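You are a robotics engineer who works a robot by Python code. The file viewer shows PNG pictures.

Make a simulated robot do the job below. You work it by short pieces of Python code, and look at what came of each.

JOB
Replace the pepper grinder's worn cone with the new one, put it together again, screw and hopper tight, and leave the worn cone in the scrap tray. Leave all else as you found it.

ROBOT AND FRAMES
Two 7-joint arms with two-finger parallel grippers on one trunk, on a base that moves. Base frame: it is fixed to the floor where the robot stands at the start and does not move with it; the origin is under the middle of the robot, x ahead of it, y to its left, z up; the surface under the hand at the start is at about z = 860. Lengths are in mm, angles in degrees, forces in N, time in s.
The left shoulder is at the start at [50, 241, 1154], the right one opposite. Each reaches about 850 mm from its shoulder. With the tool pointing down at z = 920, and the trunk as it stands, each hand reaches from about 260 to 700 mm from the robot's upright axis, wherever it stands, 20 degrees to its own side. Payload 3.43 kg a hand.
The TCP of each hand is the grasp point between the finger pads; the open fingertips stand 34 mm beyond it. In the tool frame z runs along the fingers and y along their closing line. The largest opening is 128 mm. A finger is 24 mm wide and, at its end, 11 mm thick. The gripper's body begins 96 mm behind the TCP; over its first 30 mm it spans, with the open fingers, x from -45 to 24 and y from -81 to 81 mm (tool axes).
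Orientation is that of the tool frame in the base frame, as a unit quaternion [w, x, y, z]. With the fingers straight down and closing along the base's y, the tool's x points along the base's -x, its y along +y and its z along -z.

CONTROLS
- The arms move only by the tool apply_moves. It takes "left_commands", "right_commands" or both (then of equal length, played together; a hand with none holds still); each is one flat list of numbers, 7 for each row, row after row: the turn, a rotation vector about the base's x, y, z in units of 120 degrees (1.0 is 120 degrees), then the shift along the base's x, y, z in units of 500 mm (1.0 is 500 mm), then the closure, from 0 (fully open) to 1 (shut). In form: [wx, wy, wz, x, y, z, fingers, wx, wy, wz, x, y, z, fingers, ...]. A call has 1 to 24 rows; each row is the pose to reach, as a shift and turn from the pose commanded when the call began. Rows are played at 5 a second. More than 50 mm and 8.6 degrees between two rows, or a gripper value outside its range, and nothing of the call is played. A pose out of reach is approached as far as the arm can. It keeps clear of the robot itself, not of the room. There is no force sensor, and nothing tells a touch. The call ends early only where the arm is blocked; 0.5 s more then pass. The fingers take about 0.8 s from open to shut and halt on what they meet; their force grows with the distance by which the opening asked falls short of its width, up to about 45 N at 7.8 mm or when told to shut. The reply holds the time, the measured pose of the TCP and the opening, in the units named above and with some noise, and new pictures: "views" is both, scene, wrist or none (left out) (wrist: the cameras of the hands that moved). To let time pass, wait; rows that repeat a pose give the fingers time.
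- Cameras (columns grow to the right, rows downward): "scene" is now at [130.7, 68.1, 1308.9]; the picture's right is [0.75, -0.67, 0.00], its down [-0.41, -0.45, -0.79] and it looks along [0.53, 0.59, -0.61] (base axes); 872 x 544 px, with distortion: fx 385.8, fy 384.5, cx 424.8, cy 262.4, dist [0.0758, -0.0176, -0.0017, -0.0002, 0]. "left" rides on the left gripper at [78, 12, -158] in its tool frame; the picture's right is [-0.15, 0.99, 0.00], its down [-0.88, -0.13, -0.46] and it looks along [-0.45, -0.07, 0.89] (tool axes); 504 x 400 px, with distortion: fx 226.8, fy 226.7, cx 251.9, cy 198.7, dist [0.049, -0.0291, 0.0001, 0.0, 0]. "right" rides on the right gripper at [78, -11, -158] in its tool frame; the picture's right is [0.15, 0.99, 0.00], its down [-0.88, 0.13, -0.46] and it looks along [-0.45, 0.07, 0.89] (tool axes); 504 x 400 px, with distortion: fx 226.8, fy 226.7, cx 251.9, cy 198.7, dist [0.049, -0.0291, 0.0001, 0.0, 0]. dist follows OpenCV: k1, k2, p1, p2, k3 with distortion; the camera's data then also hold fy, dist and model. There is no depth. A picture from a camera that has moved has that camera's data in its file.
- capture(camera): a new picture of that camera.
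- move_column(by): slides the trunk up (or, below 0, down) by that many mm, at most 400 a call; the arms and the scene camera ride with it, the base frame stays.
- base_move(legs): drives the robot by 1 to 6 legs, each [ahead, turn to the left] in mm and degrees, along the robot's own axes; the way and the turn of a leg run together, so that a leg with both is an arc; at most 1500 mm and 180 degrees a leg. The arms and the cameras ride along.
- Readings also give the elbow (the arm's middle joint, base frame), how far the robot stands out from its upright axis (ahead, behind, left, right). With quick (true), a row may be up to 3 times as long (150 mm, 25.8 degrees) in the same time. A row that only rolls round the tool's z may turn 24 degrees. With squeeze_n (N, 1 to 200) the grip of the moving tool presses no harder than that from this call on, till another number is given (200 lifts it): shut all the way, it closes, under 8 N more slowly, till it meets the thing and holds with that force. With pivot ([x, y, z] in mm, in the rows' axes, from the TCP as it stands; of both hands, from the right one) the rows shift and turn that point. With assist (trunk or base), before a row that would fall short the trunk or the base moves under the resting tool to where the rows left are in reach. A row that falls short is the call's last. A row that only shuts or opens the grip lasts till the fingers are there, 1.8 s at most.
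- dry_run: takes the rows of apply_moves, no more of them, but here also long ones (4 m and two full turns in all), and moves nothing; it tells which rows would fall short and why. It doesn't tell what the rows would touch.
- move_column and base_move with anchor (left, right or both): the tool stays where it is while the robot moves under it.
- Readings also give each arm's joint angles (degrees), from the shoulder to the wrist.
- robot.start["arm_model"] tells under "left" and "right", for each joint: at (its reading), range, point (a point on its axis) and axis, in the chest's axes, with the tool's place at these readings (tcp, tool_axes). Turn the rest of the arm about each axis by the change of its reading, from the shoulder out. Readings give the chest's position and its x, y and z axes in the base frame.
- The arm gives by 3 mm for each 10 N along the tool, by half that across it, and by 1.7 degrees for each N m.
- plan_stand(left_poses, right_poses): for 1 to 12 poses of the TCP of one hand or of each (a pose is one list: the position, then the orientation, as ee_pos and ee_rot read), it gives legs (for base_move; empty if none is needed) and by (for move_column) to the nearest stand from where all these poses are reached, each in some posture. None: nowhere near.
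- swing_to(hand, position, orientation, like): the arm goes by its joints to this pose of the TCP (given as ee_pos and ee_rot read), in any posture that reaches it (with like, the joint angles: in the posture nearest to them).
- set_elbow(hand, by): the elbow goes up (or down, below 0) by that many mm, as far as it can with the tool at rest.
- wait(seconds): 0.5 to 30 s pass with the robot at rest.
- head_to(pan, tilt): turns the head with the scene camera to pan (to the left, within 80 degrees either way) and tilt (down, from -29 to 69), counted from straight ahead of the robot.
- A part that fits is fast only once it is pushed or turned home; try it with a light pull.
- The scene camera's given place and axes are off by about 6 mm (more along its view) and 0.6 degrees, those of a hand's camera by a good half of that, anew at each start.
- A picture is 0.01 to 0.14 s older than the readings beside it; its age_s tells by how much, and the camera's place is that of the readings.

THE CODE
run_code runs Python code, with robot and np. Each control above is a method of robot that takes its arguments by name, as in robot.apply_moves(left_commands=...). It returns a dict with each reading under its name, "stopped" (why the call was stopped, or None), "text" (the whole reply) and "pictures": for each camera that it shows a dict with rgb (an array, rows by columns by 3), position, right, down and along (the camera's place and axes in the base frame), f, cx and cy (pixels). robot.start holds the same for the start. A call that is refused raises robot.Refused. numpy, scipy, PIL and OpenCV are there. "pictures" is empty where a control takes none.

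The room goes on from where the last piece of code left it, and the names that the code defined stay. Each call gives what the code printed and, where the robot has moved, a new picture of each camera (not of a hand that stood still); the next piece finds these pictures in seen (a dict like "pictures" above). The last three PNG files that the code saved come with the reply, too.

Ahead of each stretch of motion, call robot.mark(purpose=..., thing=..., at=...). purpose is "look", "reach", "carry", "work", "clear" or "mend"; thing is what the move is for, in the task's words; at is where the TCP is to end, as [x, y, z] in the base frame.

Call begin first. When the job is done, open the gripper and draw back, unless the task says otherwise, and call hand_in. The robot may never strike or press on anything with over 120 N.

Request:
begin()

```text
The code runs in /workdir/runs/start0.
t: 0.0
left_ee_pos: [55.2, 520.6, 1145.7]
left_ee_rot: [0.0, 0.0, 1.0, 0.0]
left_gripper_width: 128.0
left_joint angles: [127.3, 12.6, 53.6, 115.2, 46.2, 94.5, 38.3]
left_elbow: [281.2, 324.3, 1343.6]
right_ee_pos: [438.2, 39.0, 1024.8]
right_ee_rot: [0.0, 0.001, 1.0, 0.001]
right_gripper_width: 127.9
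right_joint angles: [101.6, 4.6, -85.0, 80.8, -79.4, 97.5, -102.6]
right_elbow: [351.3, -247.1, 1215.9]
trunk travel left (down, up): [-325.0, 76.0]
robot x, y, heading: [0.1, -2.1, 0.1]
stands out: [483.0, 280.0, 602.0, 303.0]
chest position: [-0.4, 0.0, 1153.9]
chest axes: [[1.0, 0.0, 0.0], [0.0, 1.0, 0.0], [0.0, 0.0, 1.0]]
head pan, tilt: [48.3, 37.5]
at 0 s; pictures: scene, right, left
```

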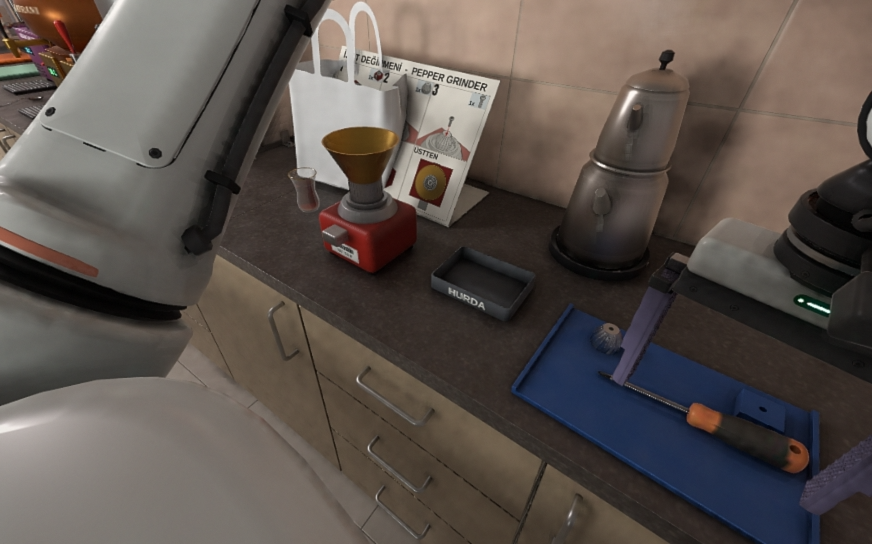

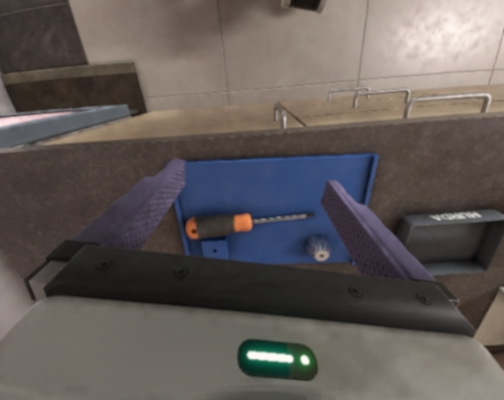

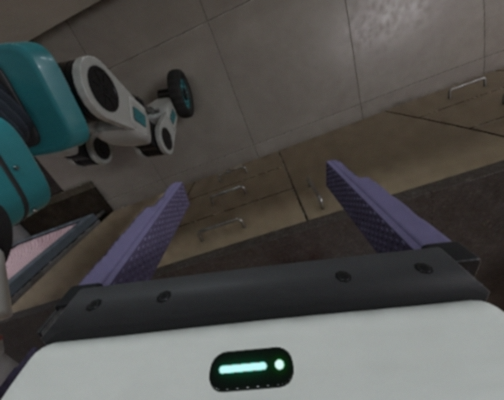

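```python
import numpy as np, cv2
from PIL import Image
s=robot.start
print(s.keys())
for k,v in s.items():
    if k not in('pictures',): print(k, v)
for c,p in s['pictures'].items():
    print(c,{k:(v if k!='rgb' else v.shape) for k,v in p.items()})
im=s['pictures']['scene']['rgb']
Image.fromarray(im[30:290,280:540]).resize((1040,1040),Image.LANCZOS).save('a.png')
Image.fromarray(im[280:544,490:872]).resize((382*3,264*3),Image.LANCZOS).save('b.png')
```

```text
dict_keys(['stopped', 'text', 't', 'left_ee_pos', 'left_ee_rot', 'left_gripper_width', 'left_joint angles', 'left_elbow', 'right_ee_pos', 'right_ee_rot', 'right_gripper_width', 'right_joint angles', 'right_elbow', 'trunk travel left (down, up)', 'robot x, y, heading', 'stands out', 'chest position', 'chest axes', 'head pan, tilt', 'pictures', 'arm_model'])
stopped None
text t: 0.0
left_ee_pos: [55.2, 520.6, 1145.7]
left_ee_rot: [0.0, 0.0, 1.0, 0.0]
left_gripper_width: 128.0
left_joint angles: [127.3, 12.6, 53.6, 115.2, 46.2, 94.5, 38.3]
left_elbow: [281.2, 324.3, 1343.6]
right_ee_pos: [438.2, 39.0, 1024.8]
right_ee_rot: [0.0, 0.001, 1.0, 0.001]
right_gripper_width: 127.9
right_joint angles: [101.6, 4.6, -85.0, 80.8, -79.4, 97.5, -102.6]
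right_elbow: [351.3, -247.1, 1215.9]
trunk travel left (down, up): [-325.0, 76.0]
robot x, y, heading: [0.1, -2.1, 0.1]
stands out: [483.0, 280.0, 602.0, 303.0]
chest position: [-0.4, 0.0, 1153.9]
chest axes: [[1.0, 0.0, 0.0], [0.0, 1.0, 0.0], [0.0, 0.0, 1.0]]
head pan, tilt: [48.3, 37.5]
t 0.0
left_ee_pos [55.2, 520.6, 1145.7]
left_ee_rot [0.0, 0.0, 1.0, 0.0]
left_gripper_width 128.0
left_joint angles [127.3, 12.6, 53.6, 115.2, 46.2, 94.5, 38.3]
left_elbow [281.2, 324.3, 1343.6]
right_ee_pos [438.2, 39.0, 1024.8]
right_ee_rot [0.0, 0.001, 1.0, 0.001]
right_gripper_width 127.9
right_joint angles [101.6, 4.6, -85.0, 80.8, -79.4, 97.5, -102.6]
right_elbow [351.3, -247.1, 1215.9]
trunk travel left (down, up) [-325.0, 76.0]
robot x, y, heading [0.1, -2.1, 0.1]
stands out [483.0, 280.0, 602.0, 303.0]
chest position [-0.4, 0.0, 1153.9]
chest axes [[1.0, 0.0, 0.0], [0.0, 1.0, 0.0], [0.0, 0.0, 1.0]]
head pan, tilt [48.3, 37.5]
arm_model {'left': {'at': [127.27, 12.63, 53.62, 115.2, 46.18, 94.54, 38.29], 'range': [[-66.0, 170.0], [-23.0, 147.0], [-147.0, 147.0], [2.0, 144.0], [-164.0, 164.0], [-115.0, 115.0], [-172.0, 172.0]], 'point': [[50.0, 176.7, 0.0], [50.0, 241.1, 0.0], [122.2, 261.5, 55.0], [280.7, 324.7, 190.5], [215.4, 394.6, 211.9], [55.8, 520.6, 228.0], [55.8, 520.6, 173.0]], 'axis': [[0.0, -1.0, 0.0], [-0.6055, 0.0, 0.7958], [-0.7766, -0.2187, -0.5909], [-0.3843, -0.5788, 0.7193], [0.7824, -0.6177, -0.079], [-0.6196, -0.7849, 0.0], [0.0, 0.0, 1.0]], 'slides': [False, False, False, False, False, False, False], 'tcp': [55.8, 520.6, -8.0], 'tool_axes': [[-1.0, -0.0001, 0.0], [-0.0001, 1.0, 0.0], [0.0, 0.0, -1.0]]}, 'right': {'at': [101.6, 4.64, -85.04, 80.76, -79.44, 97.52, -102.65], 'range': [[-66.0, 170.0], [-23.0, 147.0], [-147.0, 147.0], [2.0, 144.0], [-164.0, 164.0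], [-115.0, 115.0], [-172.0, 172.0]], 'point': [[50.0, -176.8, 0.0], [50.0, -241.2, 0.0], [140.8, -248.7, 18.6], [353.9, -246.4, 64.1], [393.9, -158.3, 80.4], [438.3, 39.0, 107.3], [438.3, 39.0, 52.3]], 'axis': [[0.0, -1.0, 0.0], [0.2011, 0.0, -0.9796], [0.9764, -0.081, 0.2004], [-0.2072, -0.0862, 0.9745], [0.2176, 0.9671, 0.1318], [-0.9756, 0.2195, 0.0], [0.0002, 0.0009, -1.0]], 'slides': [False, False, False, False, False, False, False], 'tcp': [438.3, 39.2, -128.7], 'tool_axes': [[-1.0, 0.0006, -0.0002], [0.0006, 1.0, 0.0009], [0.0002, 0.0009, -1.0]]}}
scene {'position': array([ 130.7,   68.1, 1308.9]), 'right': array([ 0.7464, -0.6655,  0.    ]), 'down': array([-0.4052, -0.4546, -0.7932]), 'along': array([ 0.5278,  0.5921, -0.609 ]), 'f': 385.8, 'cx': 424.8, 'cy': 262.4, 'fy': 384.5, 'dist': array([ 0.0758, -0.0176, -0.0017, -0.0002,  0.    ]), 'model': 'radial', 'age_s': 0.048, 'rgb': (544, 872, 3)}
right {'position': array([ 359.6,   27.7, 1184.5]), 'right': array([-0.1457,  0.9893,  0.0011]), 'down': array([0.88  , 0.129 , 0.4571]), 'along': array([ 0.452 ,  0.0675, -0.8895]), 'f': 226.8, 'cx': 251.9, 'cy': 198.7, 'fy': 226.7, 'dist': array([ 0.049 , -0.0291,  0.0001,  0.    ,  0.    ]), 'model': 'radial', 'age_s': 0.018, 'rgb': (400, 504, 3)}
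left {'position': array([ -20.4,  532.7, 1303.7]), 'right': array([ 1.462e-01,  9.892e-01, -7.000e-04]), 'down': array([ 0.8808, -0.1299,  0.4552]), 'along': array([ 0.4503, -0.0672, -0.8904]), 'f': 226.8, 'cx': 251.9, 'cy': 198.7, 'fy': 226.7, 'dist': array([ 0.049 , -0.0291,  0.0001,  0.    ,  0.    ]), 'model': 'radial', 'age_s': 0.023, 'rgb': (400, 504, 3)}
at 0 s; pictures: a.png, b.png
```

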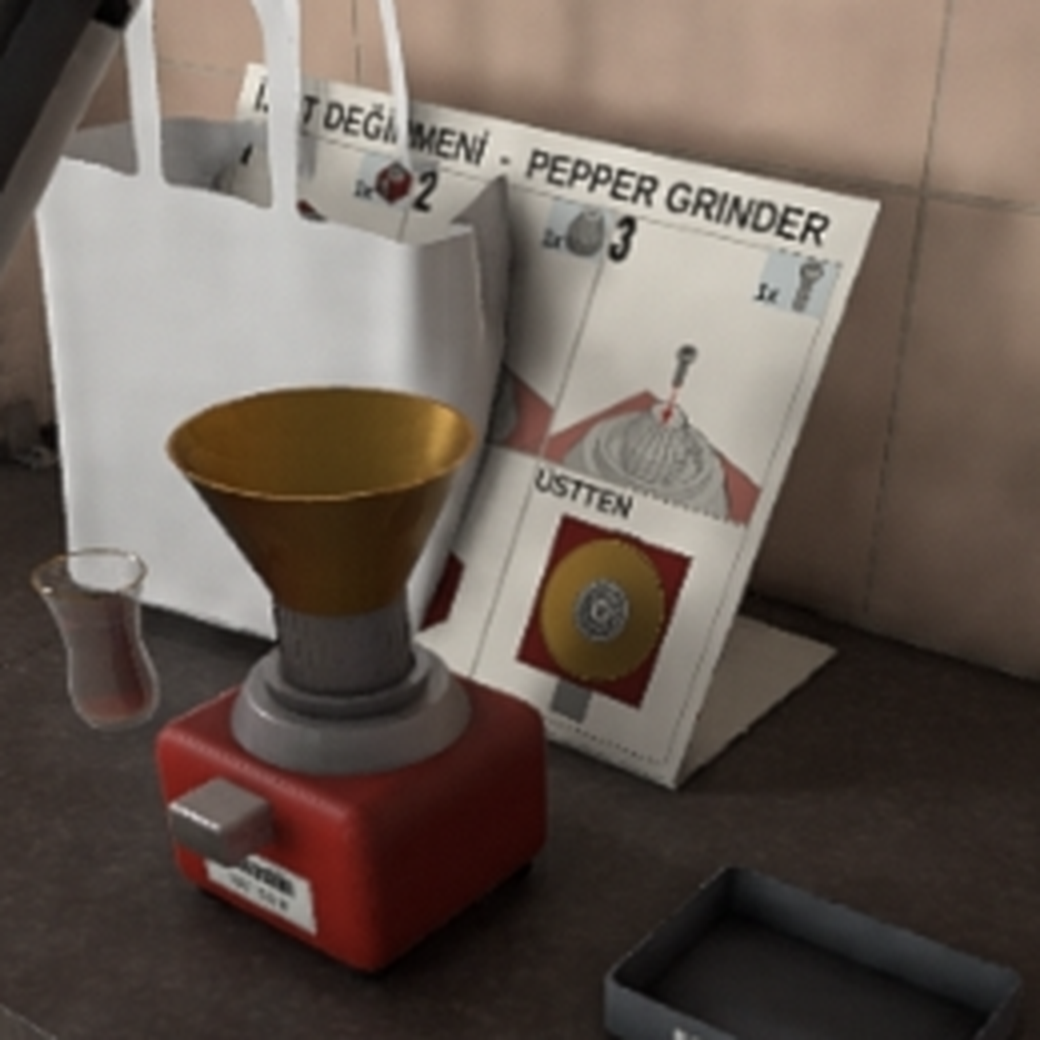

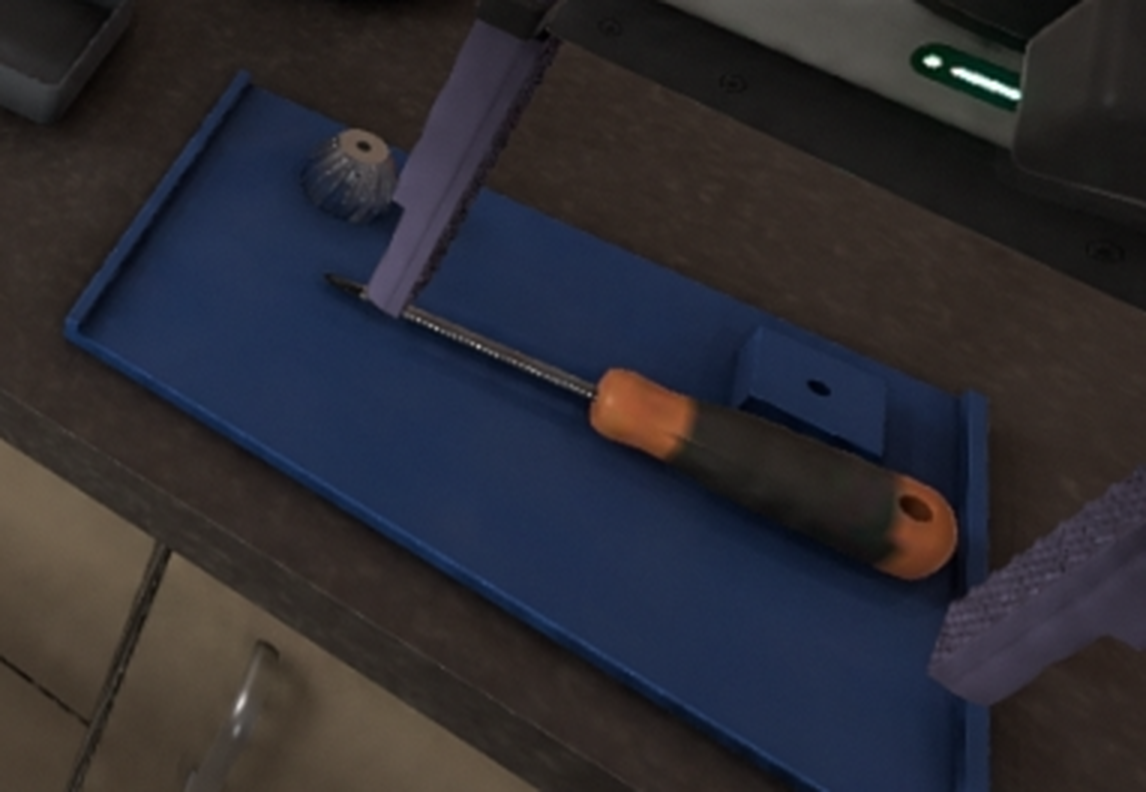

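```python
from scipy.spatial.transform import Rotation as R
def K_(p): return np.array([[p['f'],0,p['cx']],[0,p.get('fy',p['f']),p['cy']],[0,0,1.]])
def ray(p,u,v):
    q=cv2.undistortPoints(np.array([[[u,v]]],float),K_(p),np.array(p['dist'],float))[0,0]
    d=q[0]*np.array(p['right'])+q[1]*np.array(p['down'])+np.array(p['along'])
    return np.array(p['position'],float),d/np.linalg.norm(d)
def onz(p,u,v,z):
    o,d=ray(p,u,v); return o+d*(z-o[2])/d[2]
def proj(p,X):
    X=np.atleast_2d(np.array(X,float))-np.array(p['position'])
    M=np.array([p['right'],p['down'],p['along']]); Y=X@M.T
    r,_=cv2.projectPoints(Y.reshape(-1,1,3),np.zeros(3),np.zeros(3),K_(p),np.array(p['dist'],float))
    return r.reshape(-1,2)
def tri(*rs):
    A=np.zeros((3,3));b=np.zeros(3)
    for o,d in rs:
        P=np.eye(3)-np.outer(d,d);A+=P;b+=P@o
    X=np.linalg.solve(A,b)
    return X,[float(np.linalg.norm(np.cross(X-o,d))) for o,d in rs]
def crop(p,x0,y0,x1,y1,k,name,grid=0):
    im=p['rgb'] if isinstance(p,dict) else p
    a=cv2.resize(np.ascontiguousarray(im[y0:y1,x0:x1]),None,fx=k,fy=k,interpolation=cv2.INTER_CUBIC)
    if grid:
        for x in range((x0//grid+1)*grid,x1,grid):
            X=int((x-x0+.5)*k); cv2.line(a,(X,0),(X,12),(255,255,0),1); cv2.putText(a,str(x),(X+2,24),0,.4,(255,255,0),1)
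        for y in range((y0//grid+1)*grid,y1,grid):
            Y=int((y-y0+.5)*k); cv2.line(a,(0,Y),(12,Y),(255,255,0),1); cv2.putText(a,str(y),(14,Y+4),0,.4,(255,255,0),1)
    Image.fromarray(a).save(name); return a
np.set_printoptions(precision=1,suppress=True,linewidth=150)
S0=s['pictures']['scene'];R0=s['pictures']['right']
print('cone top',tri(ray(S0,490+362/3,280+146/3),ray(R0,321,255)))
print('sd tip',tri(ray(S0,490+326/3,280+276/3),ray(R0,313,214)))
print('block hole',tri(ray(S0,490+818/3,280+387/3),ray(R0,214,250)))
print('tray corner',tri(ray(S0,490+68/3,280+328/3),ray(R0,378,153)))
for n,(u,v) in dict(gb_near=(373,273),gb_left=(326,251),gb_right=(414,246),scr_a=(432,291),scr_b=(507,323),scr_c=(535,290),glass=(308,212),card=(449,227),cardback=(489,193),bagl=(297,176),teapot=(600,280),edge1=(213,250),edge2=(545,456)).items():
    print(n,onz(S0,u,v,860))
```

```text
cone top (array([608.8, 186.3, 873. ]), [1.52338597928662, 1.5233859792865672])
sd tip (array([546.6, 163.1, 844.4]), [0.03157208091410174, 0.03157208091410825])
block hole (array([660.5,  -1.4, 834.1]), [1.2545718072861818, 1.254571807286081])
tray corner (array([424.8, 221.8, 857.2]), [1.1704674711727796, 1.1704674711726517])
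gb_near [427.1 544.  860. ]
gb_left [398.6 662.1 860. ]
gb_right [539.8 559.9 860. ]
scr_a [474.5 434.9 860. ]
scr_b [511.6 300.4 860. ]
scr_c [610. 318. 860.]
glass [446.8 822.9 860. ]
card [643. 564. 860.]
cardback [827.3 610.2 860. ]
bagl [ 517.7 1011.9  860. ]
teapot [717.7 258.4 860. ]
edge1 [237.5 808.8 860. ]
edge2 [380.  142.1 860. ]
at 0 s; pictures: none, as the robot has not moved
```

```python
robot.mark(purpose="look",thing="counter and floor",at=[438,39,1025])
r=robot.head_to(pan=0,tilt=45); S1=r['pictures']['scene']; Image.fromarray(S1['rgb']).save('a.png')
print({k:v for k,v in S1.items() if k!='rgb'})
```

```text
{'position': array([ 155.5,   -0.1, 1297.5]), 'right': array([-0., -1.,  0.]), 'down': array([-0.7,  0. , -0.7]), 'along': array([ 0.7, -0. , -0.7]), 'f': 385.8, 'cx': 424.8, 'cy': 262.4, 'fy': 384.5, 'dist': array([ 0.1, -0. , -0. , -0. ,  0. ]), 'model': 'radial', 'age_s': 0.042}
at 2 s; pictures: scene, a.png
```

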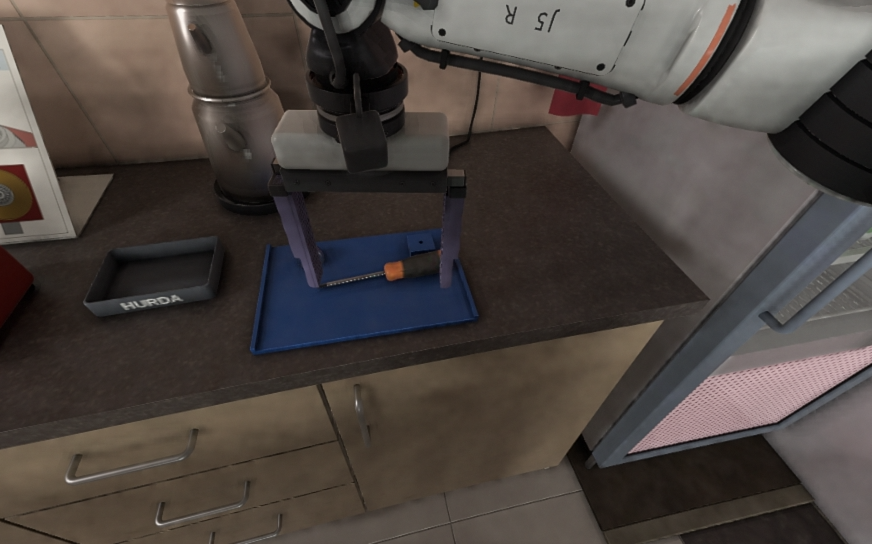

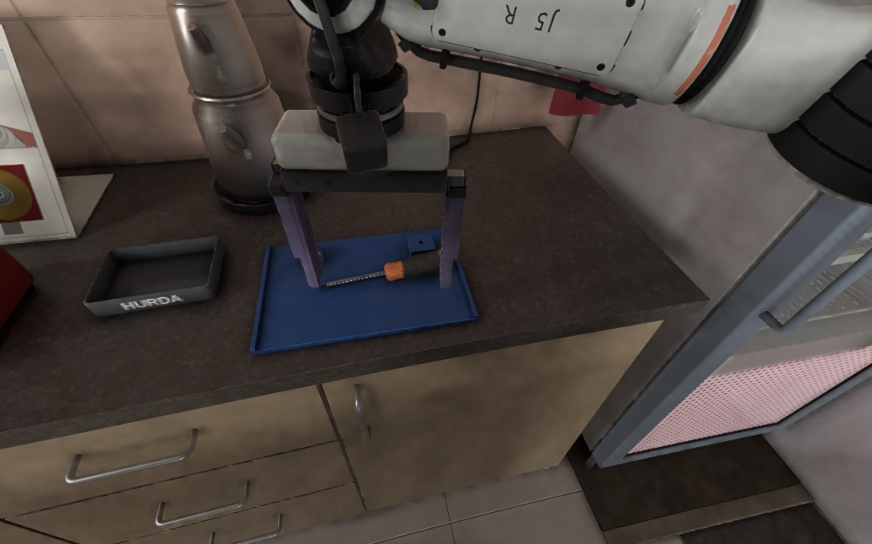

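```python
np.set_printoptions(precision=2,suppress=True,linewidth=150)
for n,(u,v) in dict(e1=(709,299),e2=(320,372),e3=(0,430),t1=(253,352),t2=(477,318),t3=(268,246),back=(547,126),scr1=(88,315),scr2=(216,297),cardr=(77,237),hole=(421,241),tip=(324,286),butt=(440,263)).items():
    print(n,onz(S1,u,v,860))
print(onz(S1,450,523,0),onz(S1,563,462,0))
r=robot.head_to(pan=70,tilt=60); S2=r['pictures']['scene']
```

```text
e1 [ 519.5  -404.46  860.  ]
e2 [401.4  129.49 860.  ]
e3 [339.43 452.97 860.  ]
t1 [430.86 220.2  860.  ]
t2 [483.74 -73.5  860.  ]
t3 [633.09 259.18 860.  ]
back [1064.78 -297.94  860.  ]
scr1 [492.52 456.63 860.  ]
scr2 [523.27 301.38 860.  ]
cardr [652.92 568.16 860.  ]
hole [646.22   5.88 860.  ]
tip [544.02 151.28 860.  ]
butt [593.1  -24.91 860.  ]
[423.26 -70.73   0.  ] [ 581.57 -426.53    0.  ]
at 3 s; pictures: scene
```

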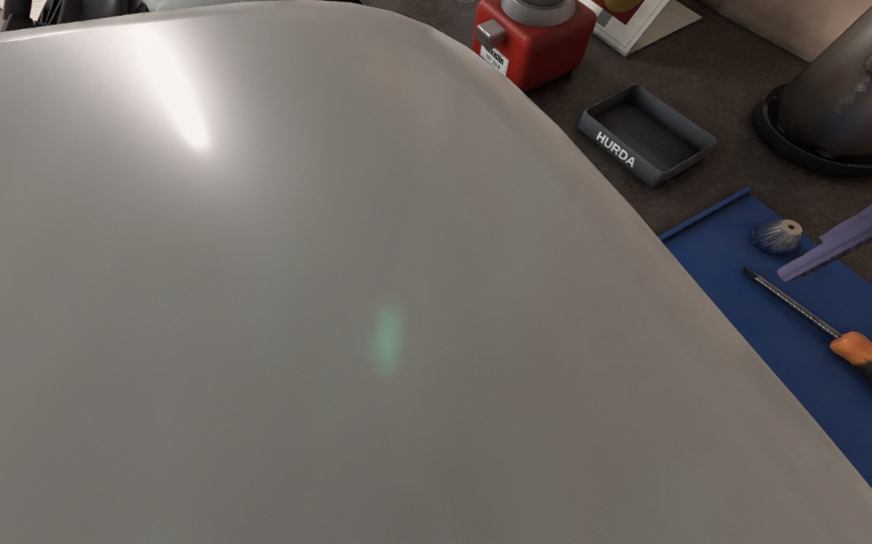

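```python
L0=s['pictures']['left']
crop(L0,0,0,504,300,2.5,'a.png',grid=50)
for n,(u,v,z) in dict(wheel=(180,92,60),wheel2=(165,137,60),wheel3=(95,150,60),teal=(88,135,300),kick1=(255,156,0),kick2=(450,85,0)).items(): print(n,onz(L0,u,v,z))
crop(R0,0,0,504,200,2.5,'b.png',grid=50)
print(onz(R0,305,10,0),onz(R0,305,10,100))
```

```text
wheel [-26.02 175.38  60.  ]
wheel2 [172.66  32.07  60.  ]
wheel3 [ 187.51 -365.88   60.  ]
teal [  81.94 -191.96  300.  ]
kick1 [362.51 493.6    0.  ]
kick2 [ 146.02 1519.37    0.  ]
[ 78.45 205.33   0.  ] [102.18 190.34 100.  ]
at 3 s; pictures: a.png, b.png
```

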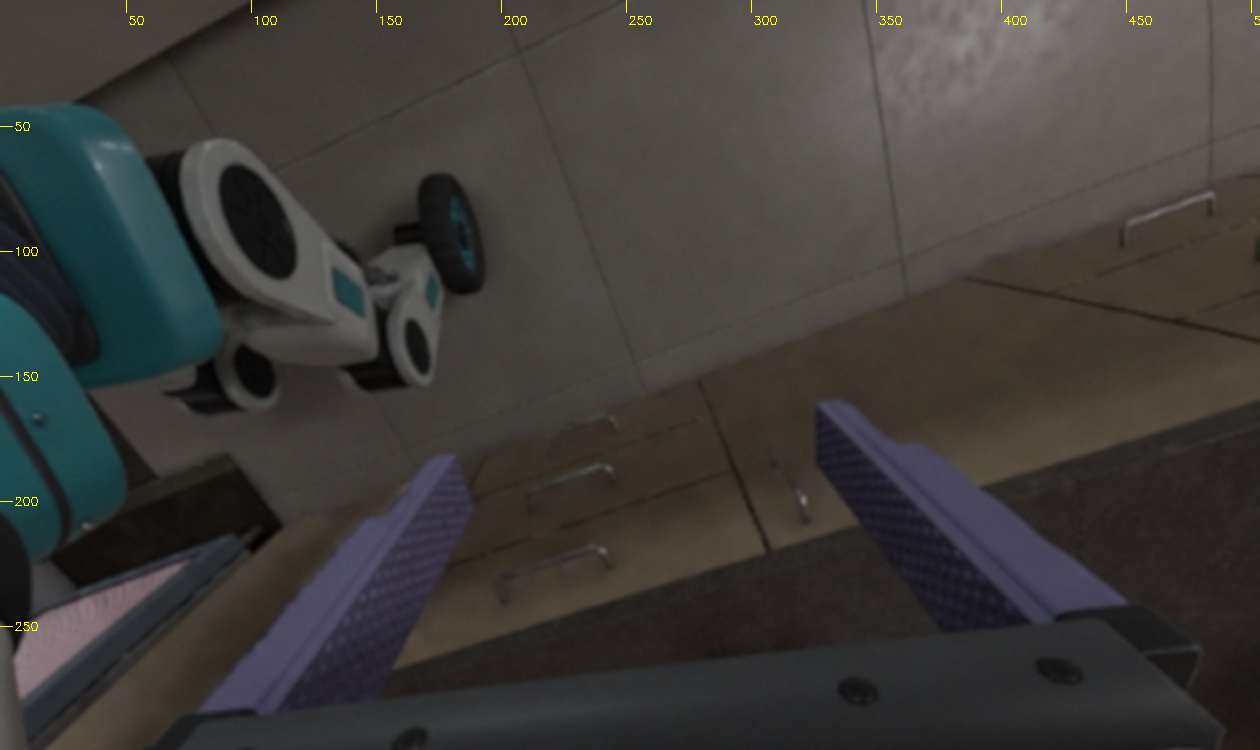

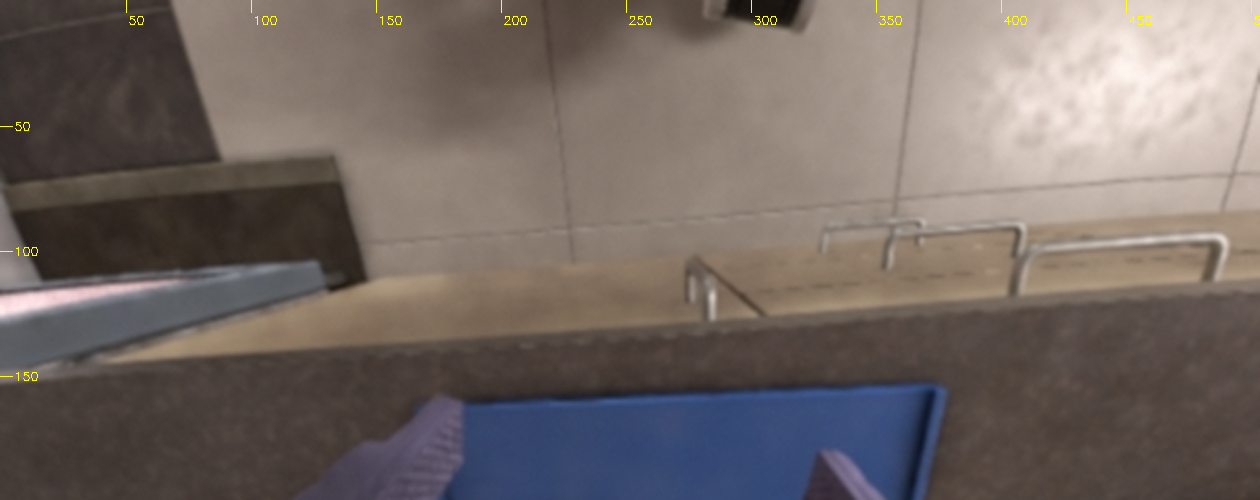

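```python
n_=np.array([0.9785,0.206,0]);t_=np.array([-0.206,0.9785,0])
def ab(p): return np.array([p@n_,p@t_,p[2]])
for u,v in [(30,41),(67,20),(105,0)]: 
    p=onz(L0,u,v,0);print(p,ab(p))
# grinder: axis by rim / collar at a few heights
for z in (1030,1040,1050,1060,1070):
    a=onz(S0,280+168/4,30+443/4,z);b=onz(S0,280+473/4,30+437/4,z);print(z,(a+b)/2,np.linalg.norm(a-b))
for z in (930,940,950,960):
    a=onz(S0,280+232/4,30+715/4,z);b=onz(S0,280+471/4,30+705/4,z);print(z,(a+b)/2,np.linalg.norm(a-b))
crop(S0,300,115,430,285,6,'a.png',grid=10)
crop(S2,460,0,720,110,4,'b.png',grid=20)
```

```text
[-342.57 -480.61    0.  ] [-434.21 -399.71    0.  ]
[-388.2  -264.68    0.  ] [-434.38 -179.02    0.  ]
[-428.58  -62.04    0.  ] [-432.14   27.58    0.  ]
1030 [ 543.62  723.72 1030.  ] 150.03760449486927
1040 [ 528.81  700.22 1040.  ] 144.6579843982443
1050 [ 514.01  676.71 1050.  ] 139.2783643016195
1060 [ 499.2  653.2 1060. ] 133.8987442049945
1070 [ 484.4   629.69 1070.  ] 128.51912410836965
930 [494.24 643.9  930.  ] 116.64021786952827
940 [484.65 628.7  940.  ] 113.561827321375
950 [475.05 613.51 950.  ] 110.48343677322173
960 [465.46 598.31 960.  ] 107.40504622506856
at 3 s; pictures: a.png, b.png
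```

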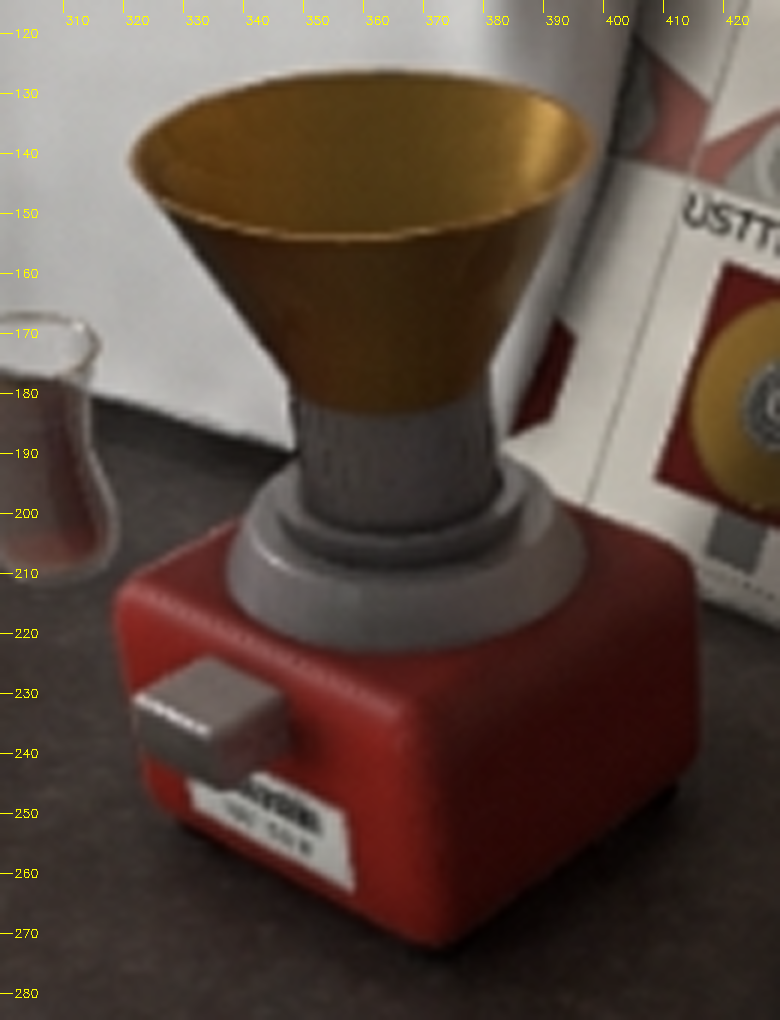

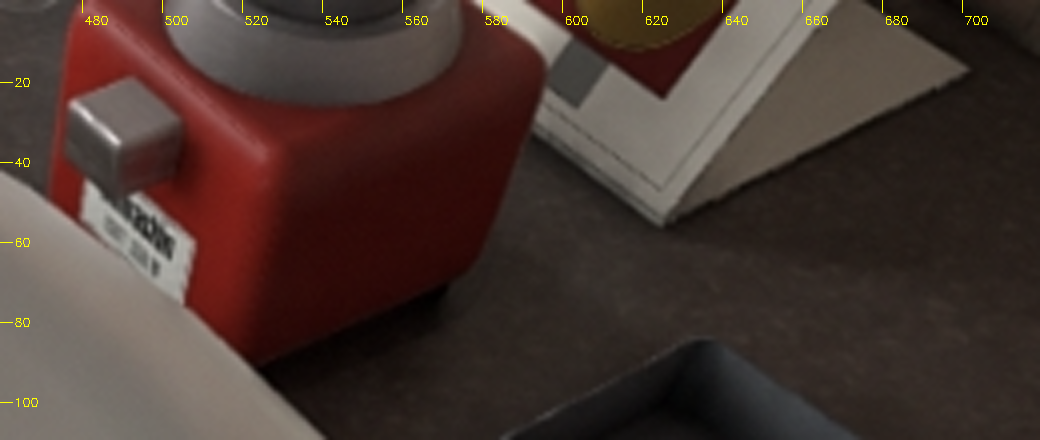

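```python
from scipy.spatial.transform import Slerp
from scipy.optimize import least_squares
AM=s['arm_model']
def fk(h,q,pts=False):
    m=AM[h];Rm=np.eye(3);T=np.zeros(3);P=[]
    for i in range(7):
        ax=np.array(m['axis'][i],float);ax/=np.linalg.norm(ax);pt=np.array(m['point'][i],float)
        P.append(Rm@pt+T)
        Ri=R.from_rotvec(ax*np.radians(q[i]-m['at'][i])).as_matrix()
        T=T+Rm@(pt-Ri@pt);Rm=Rm@Ri
    p=Rm@np.array(m['tcp'])+T;Ro=Rm@np.array(m['tool_axes']).T
    return (p,Ro,np.array(P)) if pts else (p,Ro)
ST=dict(r)
def upd(r):
    global ST
    for k,v in r.items():
        if k!='pictures': ST[k]=v
    return r
def q2R(q): return R.from_quat([q[1],q[2],q[3],q[0]])
def R2q(Rr): x=Rr.as_quat(); return [float(x[3]),float(x[0]),float(x[1]),float(x[2])]
def pose(h): return np.array(ST[h+'_ee_pos'],float),q2R(ST[h+'_ee_rot'])
def show(r=None):
    r=r or ST
    print('t',r['t'],'stopped',r.get('stopped'))
    for h in('left','right'):
        M=q2R(r[h+'_ee_rot']).as_matrix()
        print(h,r[h+'_ee_pos'],'z',np.round(M[:,2],3),'x',np.round(M[:,0],3),'w',r[h+'_gripper_width'],'q',r[h+'_joint angles'],'elb',r[h+'_elbow'])
    print('base',r['robot x, y, heading'],'out',r['stands out'],'chest',r['chest position'],r['trunk travel left (down, up)'])
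def frame(z,x):
    z=np.array(z,float);z/=np.linalg.norm(z);x=np.array(x,float);x=x-z*(x@z);x/=np.linalg.norm(x)
    return R.from_matrix(np.c_[x,np.cross(z,x),z])
def ori(head,pitch,roll=0):
    # tool z: heading 'head', 'pitch' below the horizontal; camera (tool x) on the upper side; roll about the tool z
    h=np.radians(head);p=np.radians(pitch)
    z=[np.cos(h)*np.cos(p),np.sin(h)*np.cos(p),-np.sin(p)];x=[np.cos(h)*np.sin(p),np.sin(h)*np.sin(p),np.cos(p)]
    return frame(z,x)*R.from_rotvec([0,0,np.radians(roll)])
def ik(h,p,Rr,q0,chest=None,head=0,w=0.02):
    chest=np.array(ST['chest position'] if chest is None else chest,float);C=R.from_euler('z',head,degrees=True)
    pc=C.inv().apply(np.array(p)-chest);Rc=(C.inv()*Rr)
    lo,hi=np.array(AM[h]['range']).T;q0=np.clip(q0,lo+3.1,hi-3.1)
    def f(q):
        pp,Ro=fk(h,q);return np.r_[pp-pc,300*(R.from_matrix(Ro)*Rc.inv()).as_rotvec(),w*(q-q0)]
    o=least_squares(f,q0,bounds=(lo+3,hi-3));return o.x,np.linalg.norm(o.fun[:6]),fk(h,o.x,True)[2][3]
print(fk('left',ST['left_joint angles']));show()
print(robot.dry_run(left_commands=[0,0,-0.25,0.5,-0.5,0,0])['text'])
```

```text
(array([ 55.78, 520.77,  -7.83]), array([[-1., -0.,  0.],
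       [-0.,  1.,  0.],
       [-0.,  0., -1.]]))
t 3.4 stopped None
left [55.2, 520.6, 1145.7] z [ 0.  0. -1.] x [-1.  0.  0.] w 128.0 q [127.3, 12.6, 53.6, 115.2, 46.2, 94.5, 38.3] elb [281.2, 324.3, 1343.6]
right [438.2, 39.0, 1024.8] z [ 0.  0. -1.] x [-1.  0.  0.] w 127.9 q [101.6, 4.6, -85.0, 80.8, -79.4, 97.5, -102.6] elb [351.3, -247.1, 1215.9]
base [0.1, -2.1, 0.1] out [483.0, 280.0, 602.0, 303.0] chest [-0.4, 0.0, 1154.0] [-325.0, 76.0]
left hand would fall short: row 1 (row 1: the arm would meet the robot's body; short by 154.0 mm and 13.0 degrees; another posture of the arm reaches the last pose; with assist the robot looks for a place from which the rows are in reach)
at 3 s; pictures: scene
```

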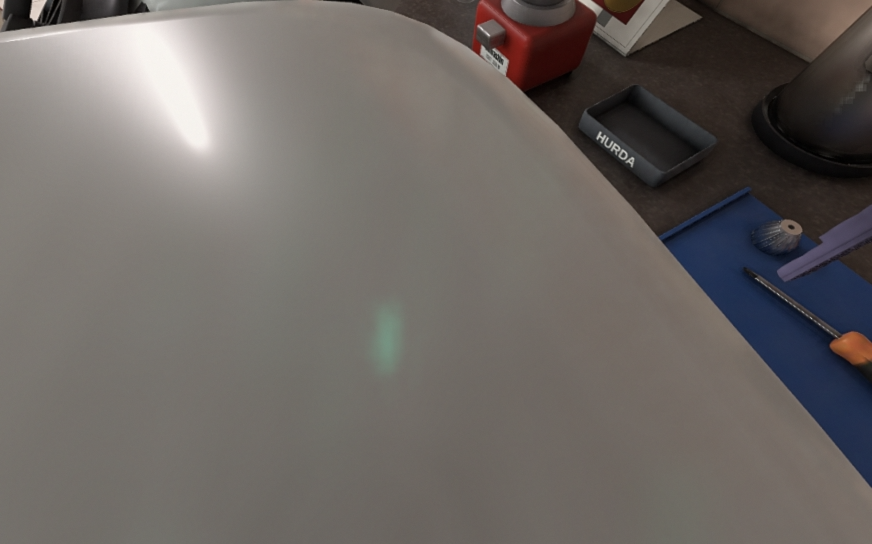

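```python
rng=np.random.default_rng(0)
def sols(h,p,Rr,chest=(0,0,1154),head=0,N=25):
    lo,hi=np.array(AM[h]['range']).T;out=[]
    for i in range(N):
        q0=lo+(hi-lo)*rng.random(7)
        q,e,el=ik(h,p,Rr,q0,chest,head,w=0.001)
        if e<1: out.append((np.min(np.r_[q-lo,hi-q]),q,el))
    out.sort(key=lambda o:-o[0]);return out
def pr(h,p,Rr,k=3,**kw):
    o=sols(h,p,Rr,**kw);print(h,np.round(p),'n',len(o))
    for m,q,el in o[:k]: print('   ',round(m),np.round(q),np.round(el))
print(fk('left',[0,0,0,0,0,0,0],True));print(fk('right',[0,0,0,0,0,0,0],True))
for az in (110,145,180,200): print(az); pr('left',[484,93,1000],ori(az-180,10))
print('hold'); pr('right',[484,93,930],ori(90,25))
print('top'); pr('left',[484,93,1190],ori(0,90,180),chest=(0,0,1230)); pr('right',[484,93,1000],ori(0,90,180))
```

```text
(array([  50.05,  241.18, -845.94]), array([[-1., -0., -0.],
       [-0.,  1.,  0.],
       [ 0.,  0., -1.]]), array([[  50.  ,  176.7 ,    0.  ],
       [  50.  ,  241.1 ,    0.  ],
       [  50.05,  241.16,  -93.03],
       [  70.06,  241.2 , -310.  ],
       [  50.08,  241.17, -405.96],
       [  50.09,  241.18, -609.94],
       [  50.08,  241.18, -664.94]]))
(array([  49.96, -241.23, -846.05]), array([[-1.,  0.,  0.],
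       [ 0.,  1., -0.],
       [-0., -0., -1.]]), array([[  50.  , -176.8 ,    0.  ],
       [  50.  , -241.2 ,    0.  ],
       [  49.96, -241.18,  -92.99],
       [  69.97, -241.2 , -309.98],
       [  49.95, -241.21, -406.04],
       [  49.94, -241.23, -610.05],
       [  49.99, -241.24, -665.05]]))
110
left [ 484   93 1000] n 12
    33 [ 59.  64. -74. 111. -27.  24. -83.] [184. 512. -74.]
    33 [ 51.  63. -63. 111. -37.  26. -75.] [178. 508. -93.]
    33 [ 45.  61. -57. 111. -43.  28. -70.] [ 174.  505. -107.]
145
left [ 484   93 1000] n 19
    9 [ 107.   52. -137.  135.  149.   50.  122.] [246. 477.  45.]
    9 [  88.   60. -115.  135.  155.   43.  106.] [220. 501. -14.]
    9 [ -1. -12.   2. 135.  36. -69. 144.] [  66.  179. -304.]
180
left [ 484   93 1000] n 15
    10 [  53.   32.  -83.  134.  -23.  -99. -100.] [ 270.  389. -162.]
    10 [  26.   23.  -58.  134.  -35.  -86. -123.] [ 186.  348. -258.]
    10 [  20.   20.  -53.  134.  -36.  -82. -129.] [ 163.  330. -276.]
200
left [ 484   93 1000] n 17
    3 [  -4.  -20.  -39.  121.  -74.  -64. -143.] [  47.  124. -288.]
    3 [  -4.  -20.  -39.  121.  -74.  -64. -143.] [  47.  123. -287.]
    3 [  -4.  -20.  -39.  121.  -74.  -64. -143.] [  47.  123. -287.]
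hold
right [484  93 930] n 16
    51 [ 69.  28. -83.  88. -57.  36. -59.] [ 316. -369.  -98.]
    43 [ 54.  24. -61.  88. 102. -50. 129.] [ 292. -349. -162.]
    37 [ 41.  14. -40.  88. -95.  66. -50.] [ 263. -301. -218.]
top
left [ 484   93 1190] n 6
    20 [ 138.   13. -127.   78.  140.  -83.   45.] [265. 298. 217.]
    16 [ 139.   12. -131.   78.  -37.   82. -136.] [260. 291. 224.]
    7 [ 109.   21.  -82.   78.  -75.  108. -119.] [330. 332.  99.]
right [ 484   93 1000] n 12
    14 [100.  -9. -90.  58.  99. -95.  67.] [ 348. -174.   55.]
    14 [ 102.   -9.  -92.   58.  -78.   93. -114.] [ 347. -174.   63.]
    14 [ 97.  -9. -83.  58.  93. -98.  67.] [ 351. -173.   38.]
at 3 s; pictures: none, as the robot has not moved
```

```python
def rows_for(h,wps,g=None,step=45,ang=8.0,start=None,pivot=None):
    """wps: list of (pos,rot,closure or None[,n]); returns list of absolute (p,R,g)"""
    p0,R0_=start if start else CMD[h][:2]; g0=CMD[h][2] if g is None else g
    out=[]
    for w in wps:
        p1=np.array(w[0],float) if w[0] is not None else p0;R1=w[1] if w[1] is not None else R0_;g1=g0 if len(w)<3 or w[2] is None else w[2]
        dR=(R1*R0_.inv());a=np.degrees(dR.magnitude())
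        n=max(1,int(np.ceil(np.linalg.norm(p1-p0)/step-1e-6)),int(np.ceil(a/ang-1e-6)),w[3] if len(w)>3 else 1)
        for i in range(1,n+1):
            f=i/n;out.append((p0+(p1-p0)*f,R.from_rotvec(dR.as_rotvec()*f)*R0_,g0+(g1-g0)*f))
        p0,R0_,g0=p1,R1,g1
    return out
def flat(h,rows):
    p0,R0_,_=CMD[h];o=[]
    for p,Rr,g in rows: o+=list(np.degrees((Rr*R0_.inv()).as_rotvec())/120)+list((p-p0)/500)+[float(np.clip(g,0,1))]
    return [float(x) for x in o]
CMD={h:(*pose(h),0.0) for h in('left','right')}
def sync(*hs):
    for h in hs or('left','right'): CMD[h]=(*pose(h),CMD[h][2])
def play(left=None,right=None,views='none',**kw):
    D={h:v for h,v in(('left',left),('right',right)) if v}
    n=max(len(v) for v in D.values())
    for h in D: D[h]=list(D[h])+[D[h][-1]]*(n-len(D[h]))
    for i in range(0,n,24):
        a={h+'_commands':flat(h,v[i:i+24]) for h,v in D.items()}
        if i+24>=n and views!='none': a['views']=views
        r=upd(robot.apply_moves(**a,**kw))
        for h,v in D.items(): CMD[h]=v[i:i+24][-1]
        if r['stopped']:
            print('STOPPED',r['stopped']);sync(*D);break
    return r
def dry(left=None,right=None):
    D={h:v for h,v in(('left',left),('right',right)) if v}
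    n=max(len(v) for v in D.values())
    for h in D:
        v=list(D[h])+[D[h][-1]]*(n-len(D[h]))
        if n>24: v=[v[int(round(i))] for i in np.linspace(0,n-1,24)]
        D[h]=v
    t=robot.dry_run(**{h+'_commands':flat(h,v) for h,v in D.items()})['text'];print(t);return t
def swing(h,p,Rr,like=None):
    a=dict(hand=h,position=[float(x) for x in p],orientation=R2q(Rr))
    if like is not None:a['like']=[float(x) for x in like]
    r=upd(robot.swing_to(**a));CMD[h]=(*pose(h),CMD[h][2]);return r
ch=(0,0,1224)
for q0 in ([-45,10,0,125,0,0,170],[-45,10,0,125,0,0,-170],[-45,10,0,125,90,0,90],[-45,10,0,125,-90,0,-90]):
    print(ik('left',[345,270,985],ori(0,15),q0,ch))
    print('   spout',ik('left',[410,113,935],ori(0,15),q0,ch))
for az in (215,240,270,300): print(az); pr('right',[504,113,1000],ori(az-180,10),chest=ch)
```

```text
(array([-50.79,   4.51,   7.8 , 141.  ,  19.88, -11.44, 169.  ]), np.float64(40.89064732831755), array([-176.73,  268.29, -210.61]))
   spout (array([-39.69, -20.  , -16.61, 131.31, -15.05, -19.15, 169.  ]), np.float64(13.552050930606864), array([-119.99,  129.78, -234.97]))
(array([ -51.32,    8.8 ,    6.14,  141.  ,   -1.27,  -10.71, -168.05]), np.float64(40.889550875199134), array([-176.42,  290.76, -206.81]))
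   spout (array([ -38.08,  -17.12,  -20.96,  130.27,  -36.77,  -21.69, -169.  ]), np.float64(0.009993559408342187), array([-116.67,  143.1 , -243.14]))
(array([-51.31,  39.  ,  -6.22, 141.  , 115.42,  32.04,  88.13]), np.float64(40.8948967187663), array([-126.59,  434.57, -166.99]))
   spout (array([-27.98,   3.45, -31.38, 130.27, 124.9 ,  39.26,  43.49]), np.float64(0.021589453512201144), array([ -80.34,  249.45, -281.85]))
(array([-51.89,  33.55,  -3.69, 141.  , -61.84, -26.99, -97.01]), np.float64(40.89002998869609), array([-141.44,  411.44, -175.6 ]))
   spout (array([ -27.98,    3.45,  -31.38,  130.27,  -55.1 ,  -39.24, -136.5 ]), np.float64(0.021585514049325315), array([ -80.33,  249.46, -281.86]))
215
right [ 504  113 1000] n 12
    36 [ 62.  18. -97. 108. -22. -58. -90.] [ 314. -319. -144.]
    35 [  29.   12.  -63.  108.  -21.  -45. -129.] [ 208. -290. -263.]
    28 [  20.    7.  -54.  108.  -17.  -42. -144.] [ 169. -263. -286.]
240
right [ 504  113 1000] n 12
    42 [  56.   28.  -84.  102.   -4.  -15. -115.] [ 286. -370. -155.]
    42 [ 61.  28. -90. 102. -17. -16. -99.] [ 297. -371. -136.]
    24 [ 16.   1. -30. 102.  50. -44. 144.] [ 151. -237. -294.]
270
right [ 504  113 1000] n 12
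    46 [ 64.  23. -83.  76. -27.  36. -92.] [ 314. -345. -127.]
    46 [  74.   23.  -99.   76.   -2.   34. -108.] [ 330. -345.  -86.]
    42 [  77.   22. -105.   76.    8.   34. -114.] [ 336. -341.  -70.]
300
right [ 504  113 1000] n 0
at 3 s; pictures: none, as the robot has not moved
```

```python
ch=(0,0,1224)
qL,e,el=ik('left',[395,305,990],ori(0,15),[-35,5,12,135,-10,0,-160],ch);print(qL,e,el)
qR,e,el=ik('right',[440,-90,1165],ori(55,30),[75,30,-90,120,-20,0,-100],ch);print(qR,e,el)
pr('right',[440,-90,1165],ori(55,30),chest=ch,k=6)
```

```text
[ -40.46   22.38   10.67  141.      0.84  -25.64 -156.07] 20.216010824462074 [-120.08  362.66 -229.77]
[  92.34   67.67  -79.09  133.14   84.47  -40.37 -162.61] 0.03905472609126124 [ 185.68 -520.48    9.27]
right [ 440  -90 1165] n 19
    11 [-22. 134.  23. 133.  15.   2. -77.] [ 148. -459.  199.]
    11 [  38.   16.   -4.  133. -117.  102.   -1.] [ 248. -328. -224.]
    11 [-55. 114.  65. 133. -92.  27.  19.] [ 172. -517.   75.]
    11 [  54.   55.  -34.  133. -102.   63.   13.] [ 211. -488.  -98.]
    11 [ 68.  63. -52. 133. -99.  52.  15.] [ 198. -510.  -46.]
    11 [ 77.  65. -62. 133. -97.  47.  16.] [ 193. -516.  -24.]
at 3 s; pictures: none, as the robot has not moved
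```

```python
qL,e,el=ik('left',[405,345,985],ori(0,8),[-35,5,20,135,0,0,-160],ch);print(qL,e,el)
qR,e2,el=ik('right',[480,-90,1165],ori(55,22),[75,40,-90,120,-40,0,-80],ch);print(qR,e2,el)
assert e<1 and e2<1
robot.mark(purpose="reach",thing="pepper grinder (ready pose for driving to it)",at=[405,345,985])
r=upd(robot.move_column(by=70));sync();show()
swing('left',[405,345,985],ori(0,8),qL);show()
robot.mark(purpose="reach",thing="hopper (ready pose for driving to it)",at=[480,-90,1165])
swing('right',[480,-90,1165],ori(55,22),qR);show()
r=upd(robot.head_to(pan=80,tilt=35))
```

```text
[ -42.58   22.43   16.87  137.04    6.81  -15.48 -158.83] 0.004155554033225132 [-128.22  364.83 -222.33]
[ 88.9   67.02 -82.52 127.21 -97.01  27.9   11.39] 0.049388185701825835 [ 189.33 -518.83   -0.12]
t 4.8 stopped None
left [56.2, 520.5, 1214.3] z [ 0. -0. -1.] x [-1.  0. -0.] w 128.0 q [127.2, 12.7, 53.8, 115.4, 46.3, 94.4, 38.2] elb [282.7, 325.9, 1413.7]
right [438.6, 39.0, 1094.7] z [ 0.  0. -1.] x [-1.  0.  0.] w 127.9 q [101.4, 4.6, -84.9, 80.8, -79.7, 97.6, -102.6] elb [354.6, -244.9, 1285.3]
base [0.1, -2.1, 0.1] out [484.0, 280.0, 602.0, 303.0] chest [0.5, 0.7, 1223.8] [-395.0, 6.0]
t 12.4 stopped None
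left [405.4, 344.4, 984.4] z [ 0.99 -0.   -0.14] x [0.14 0.   0.99] w 128.0 q [-43.2, 24.0, 16.5, 137.0, 1.8, -15.1, -152.8] elb [-124.7, 371.0, 1003.0]
right [437.8, 40.0, 1095.2] z [ 0.  0. -1.] x [-1.  0.  0.] w 127.9 q [101.3, 4.6, -84.7, 80.8, -79.7, 97.8, -102.6] elb [354.6, -244.9, 1285.3]
base [0.1, -2.1, 0.1] out [483.0, 280.0, 436.0, 303.0] chest [0.2, 0.7, 1223.3] [-395.0, 6.0]
t 15.3 stopped None
left [405.7, 344.2, 984.6] z [ 0.99 -0.   -0.14] x [0.14 0.   0.99] w 128.0 q [-43.0, 23.6, 16.5, 136.9, 3.1, -15.0, -154.3] elb [-128.8, 371.1, 1004.3]
right [479.7, -89.8, 1164.7] z [ 0.53  0.76 -0.37] x [0.21 0.3  0.93] w 127.9 q [83.6, 66.7, -76.6, 127.2, -97.4, 29.9, 10.8] elb [191.3, -518.1, 1215.7]
base [0.1, -2.1, 0.1] out [562.0, 280.0, 434.0, 582.0] chest [0.3, 0.6, 1223.9] [-395.0, 6.0]
at 17 s; pictures: scene, right, left
```

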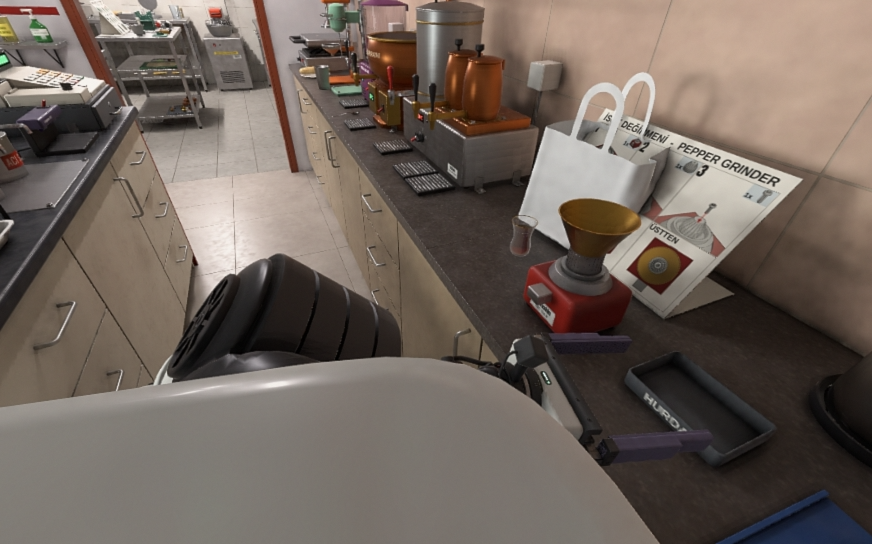

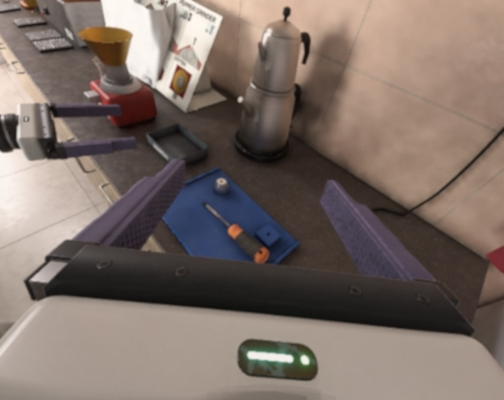

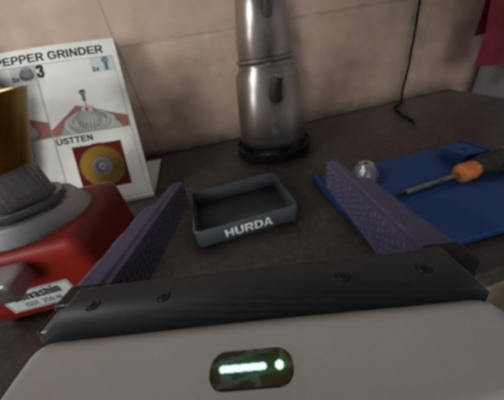

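```python
S3,R1,L1=seen['scene'],seen['right'],seen['left']
crop(S3,500,170,660,345,6,'a.png',grid=10)
crop(L1,0,70,170,330,4,'b.png',grid=20)
crop(R1,60,10,300,280,4,'c.png',grid=20)
```

```text
at 17 s; pictures: a.png, b.png, c.png
```

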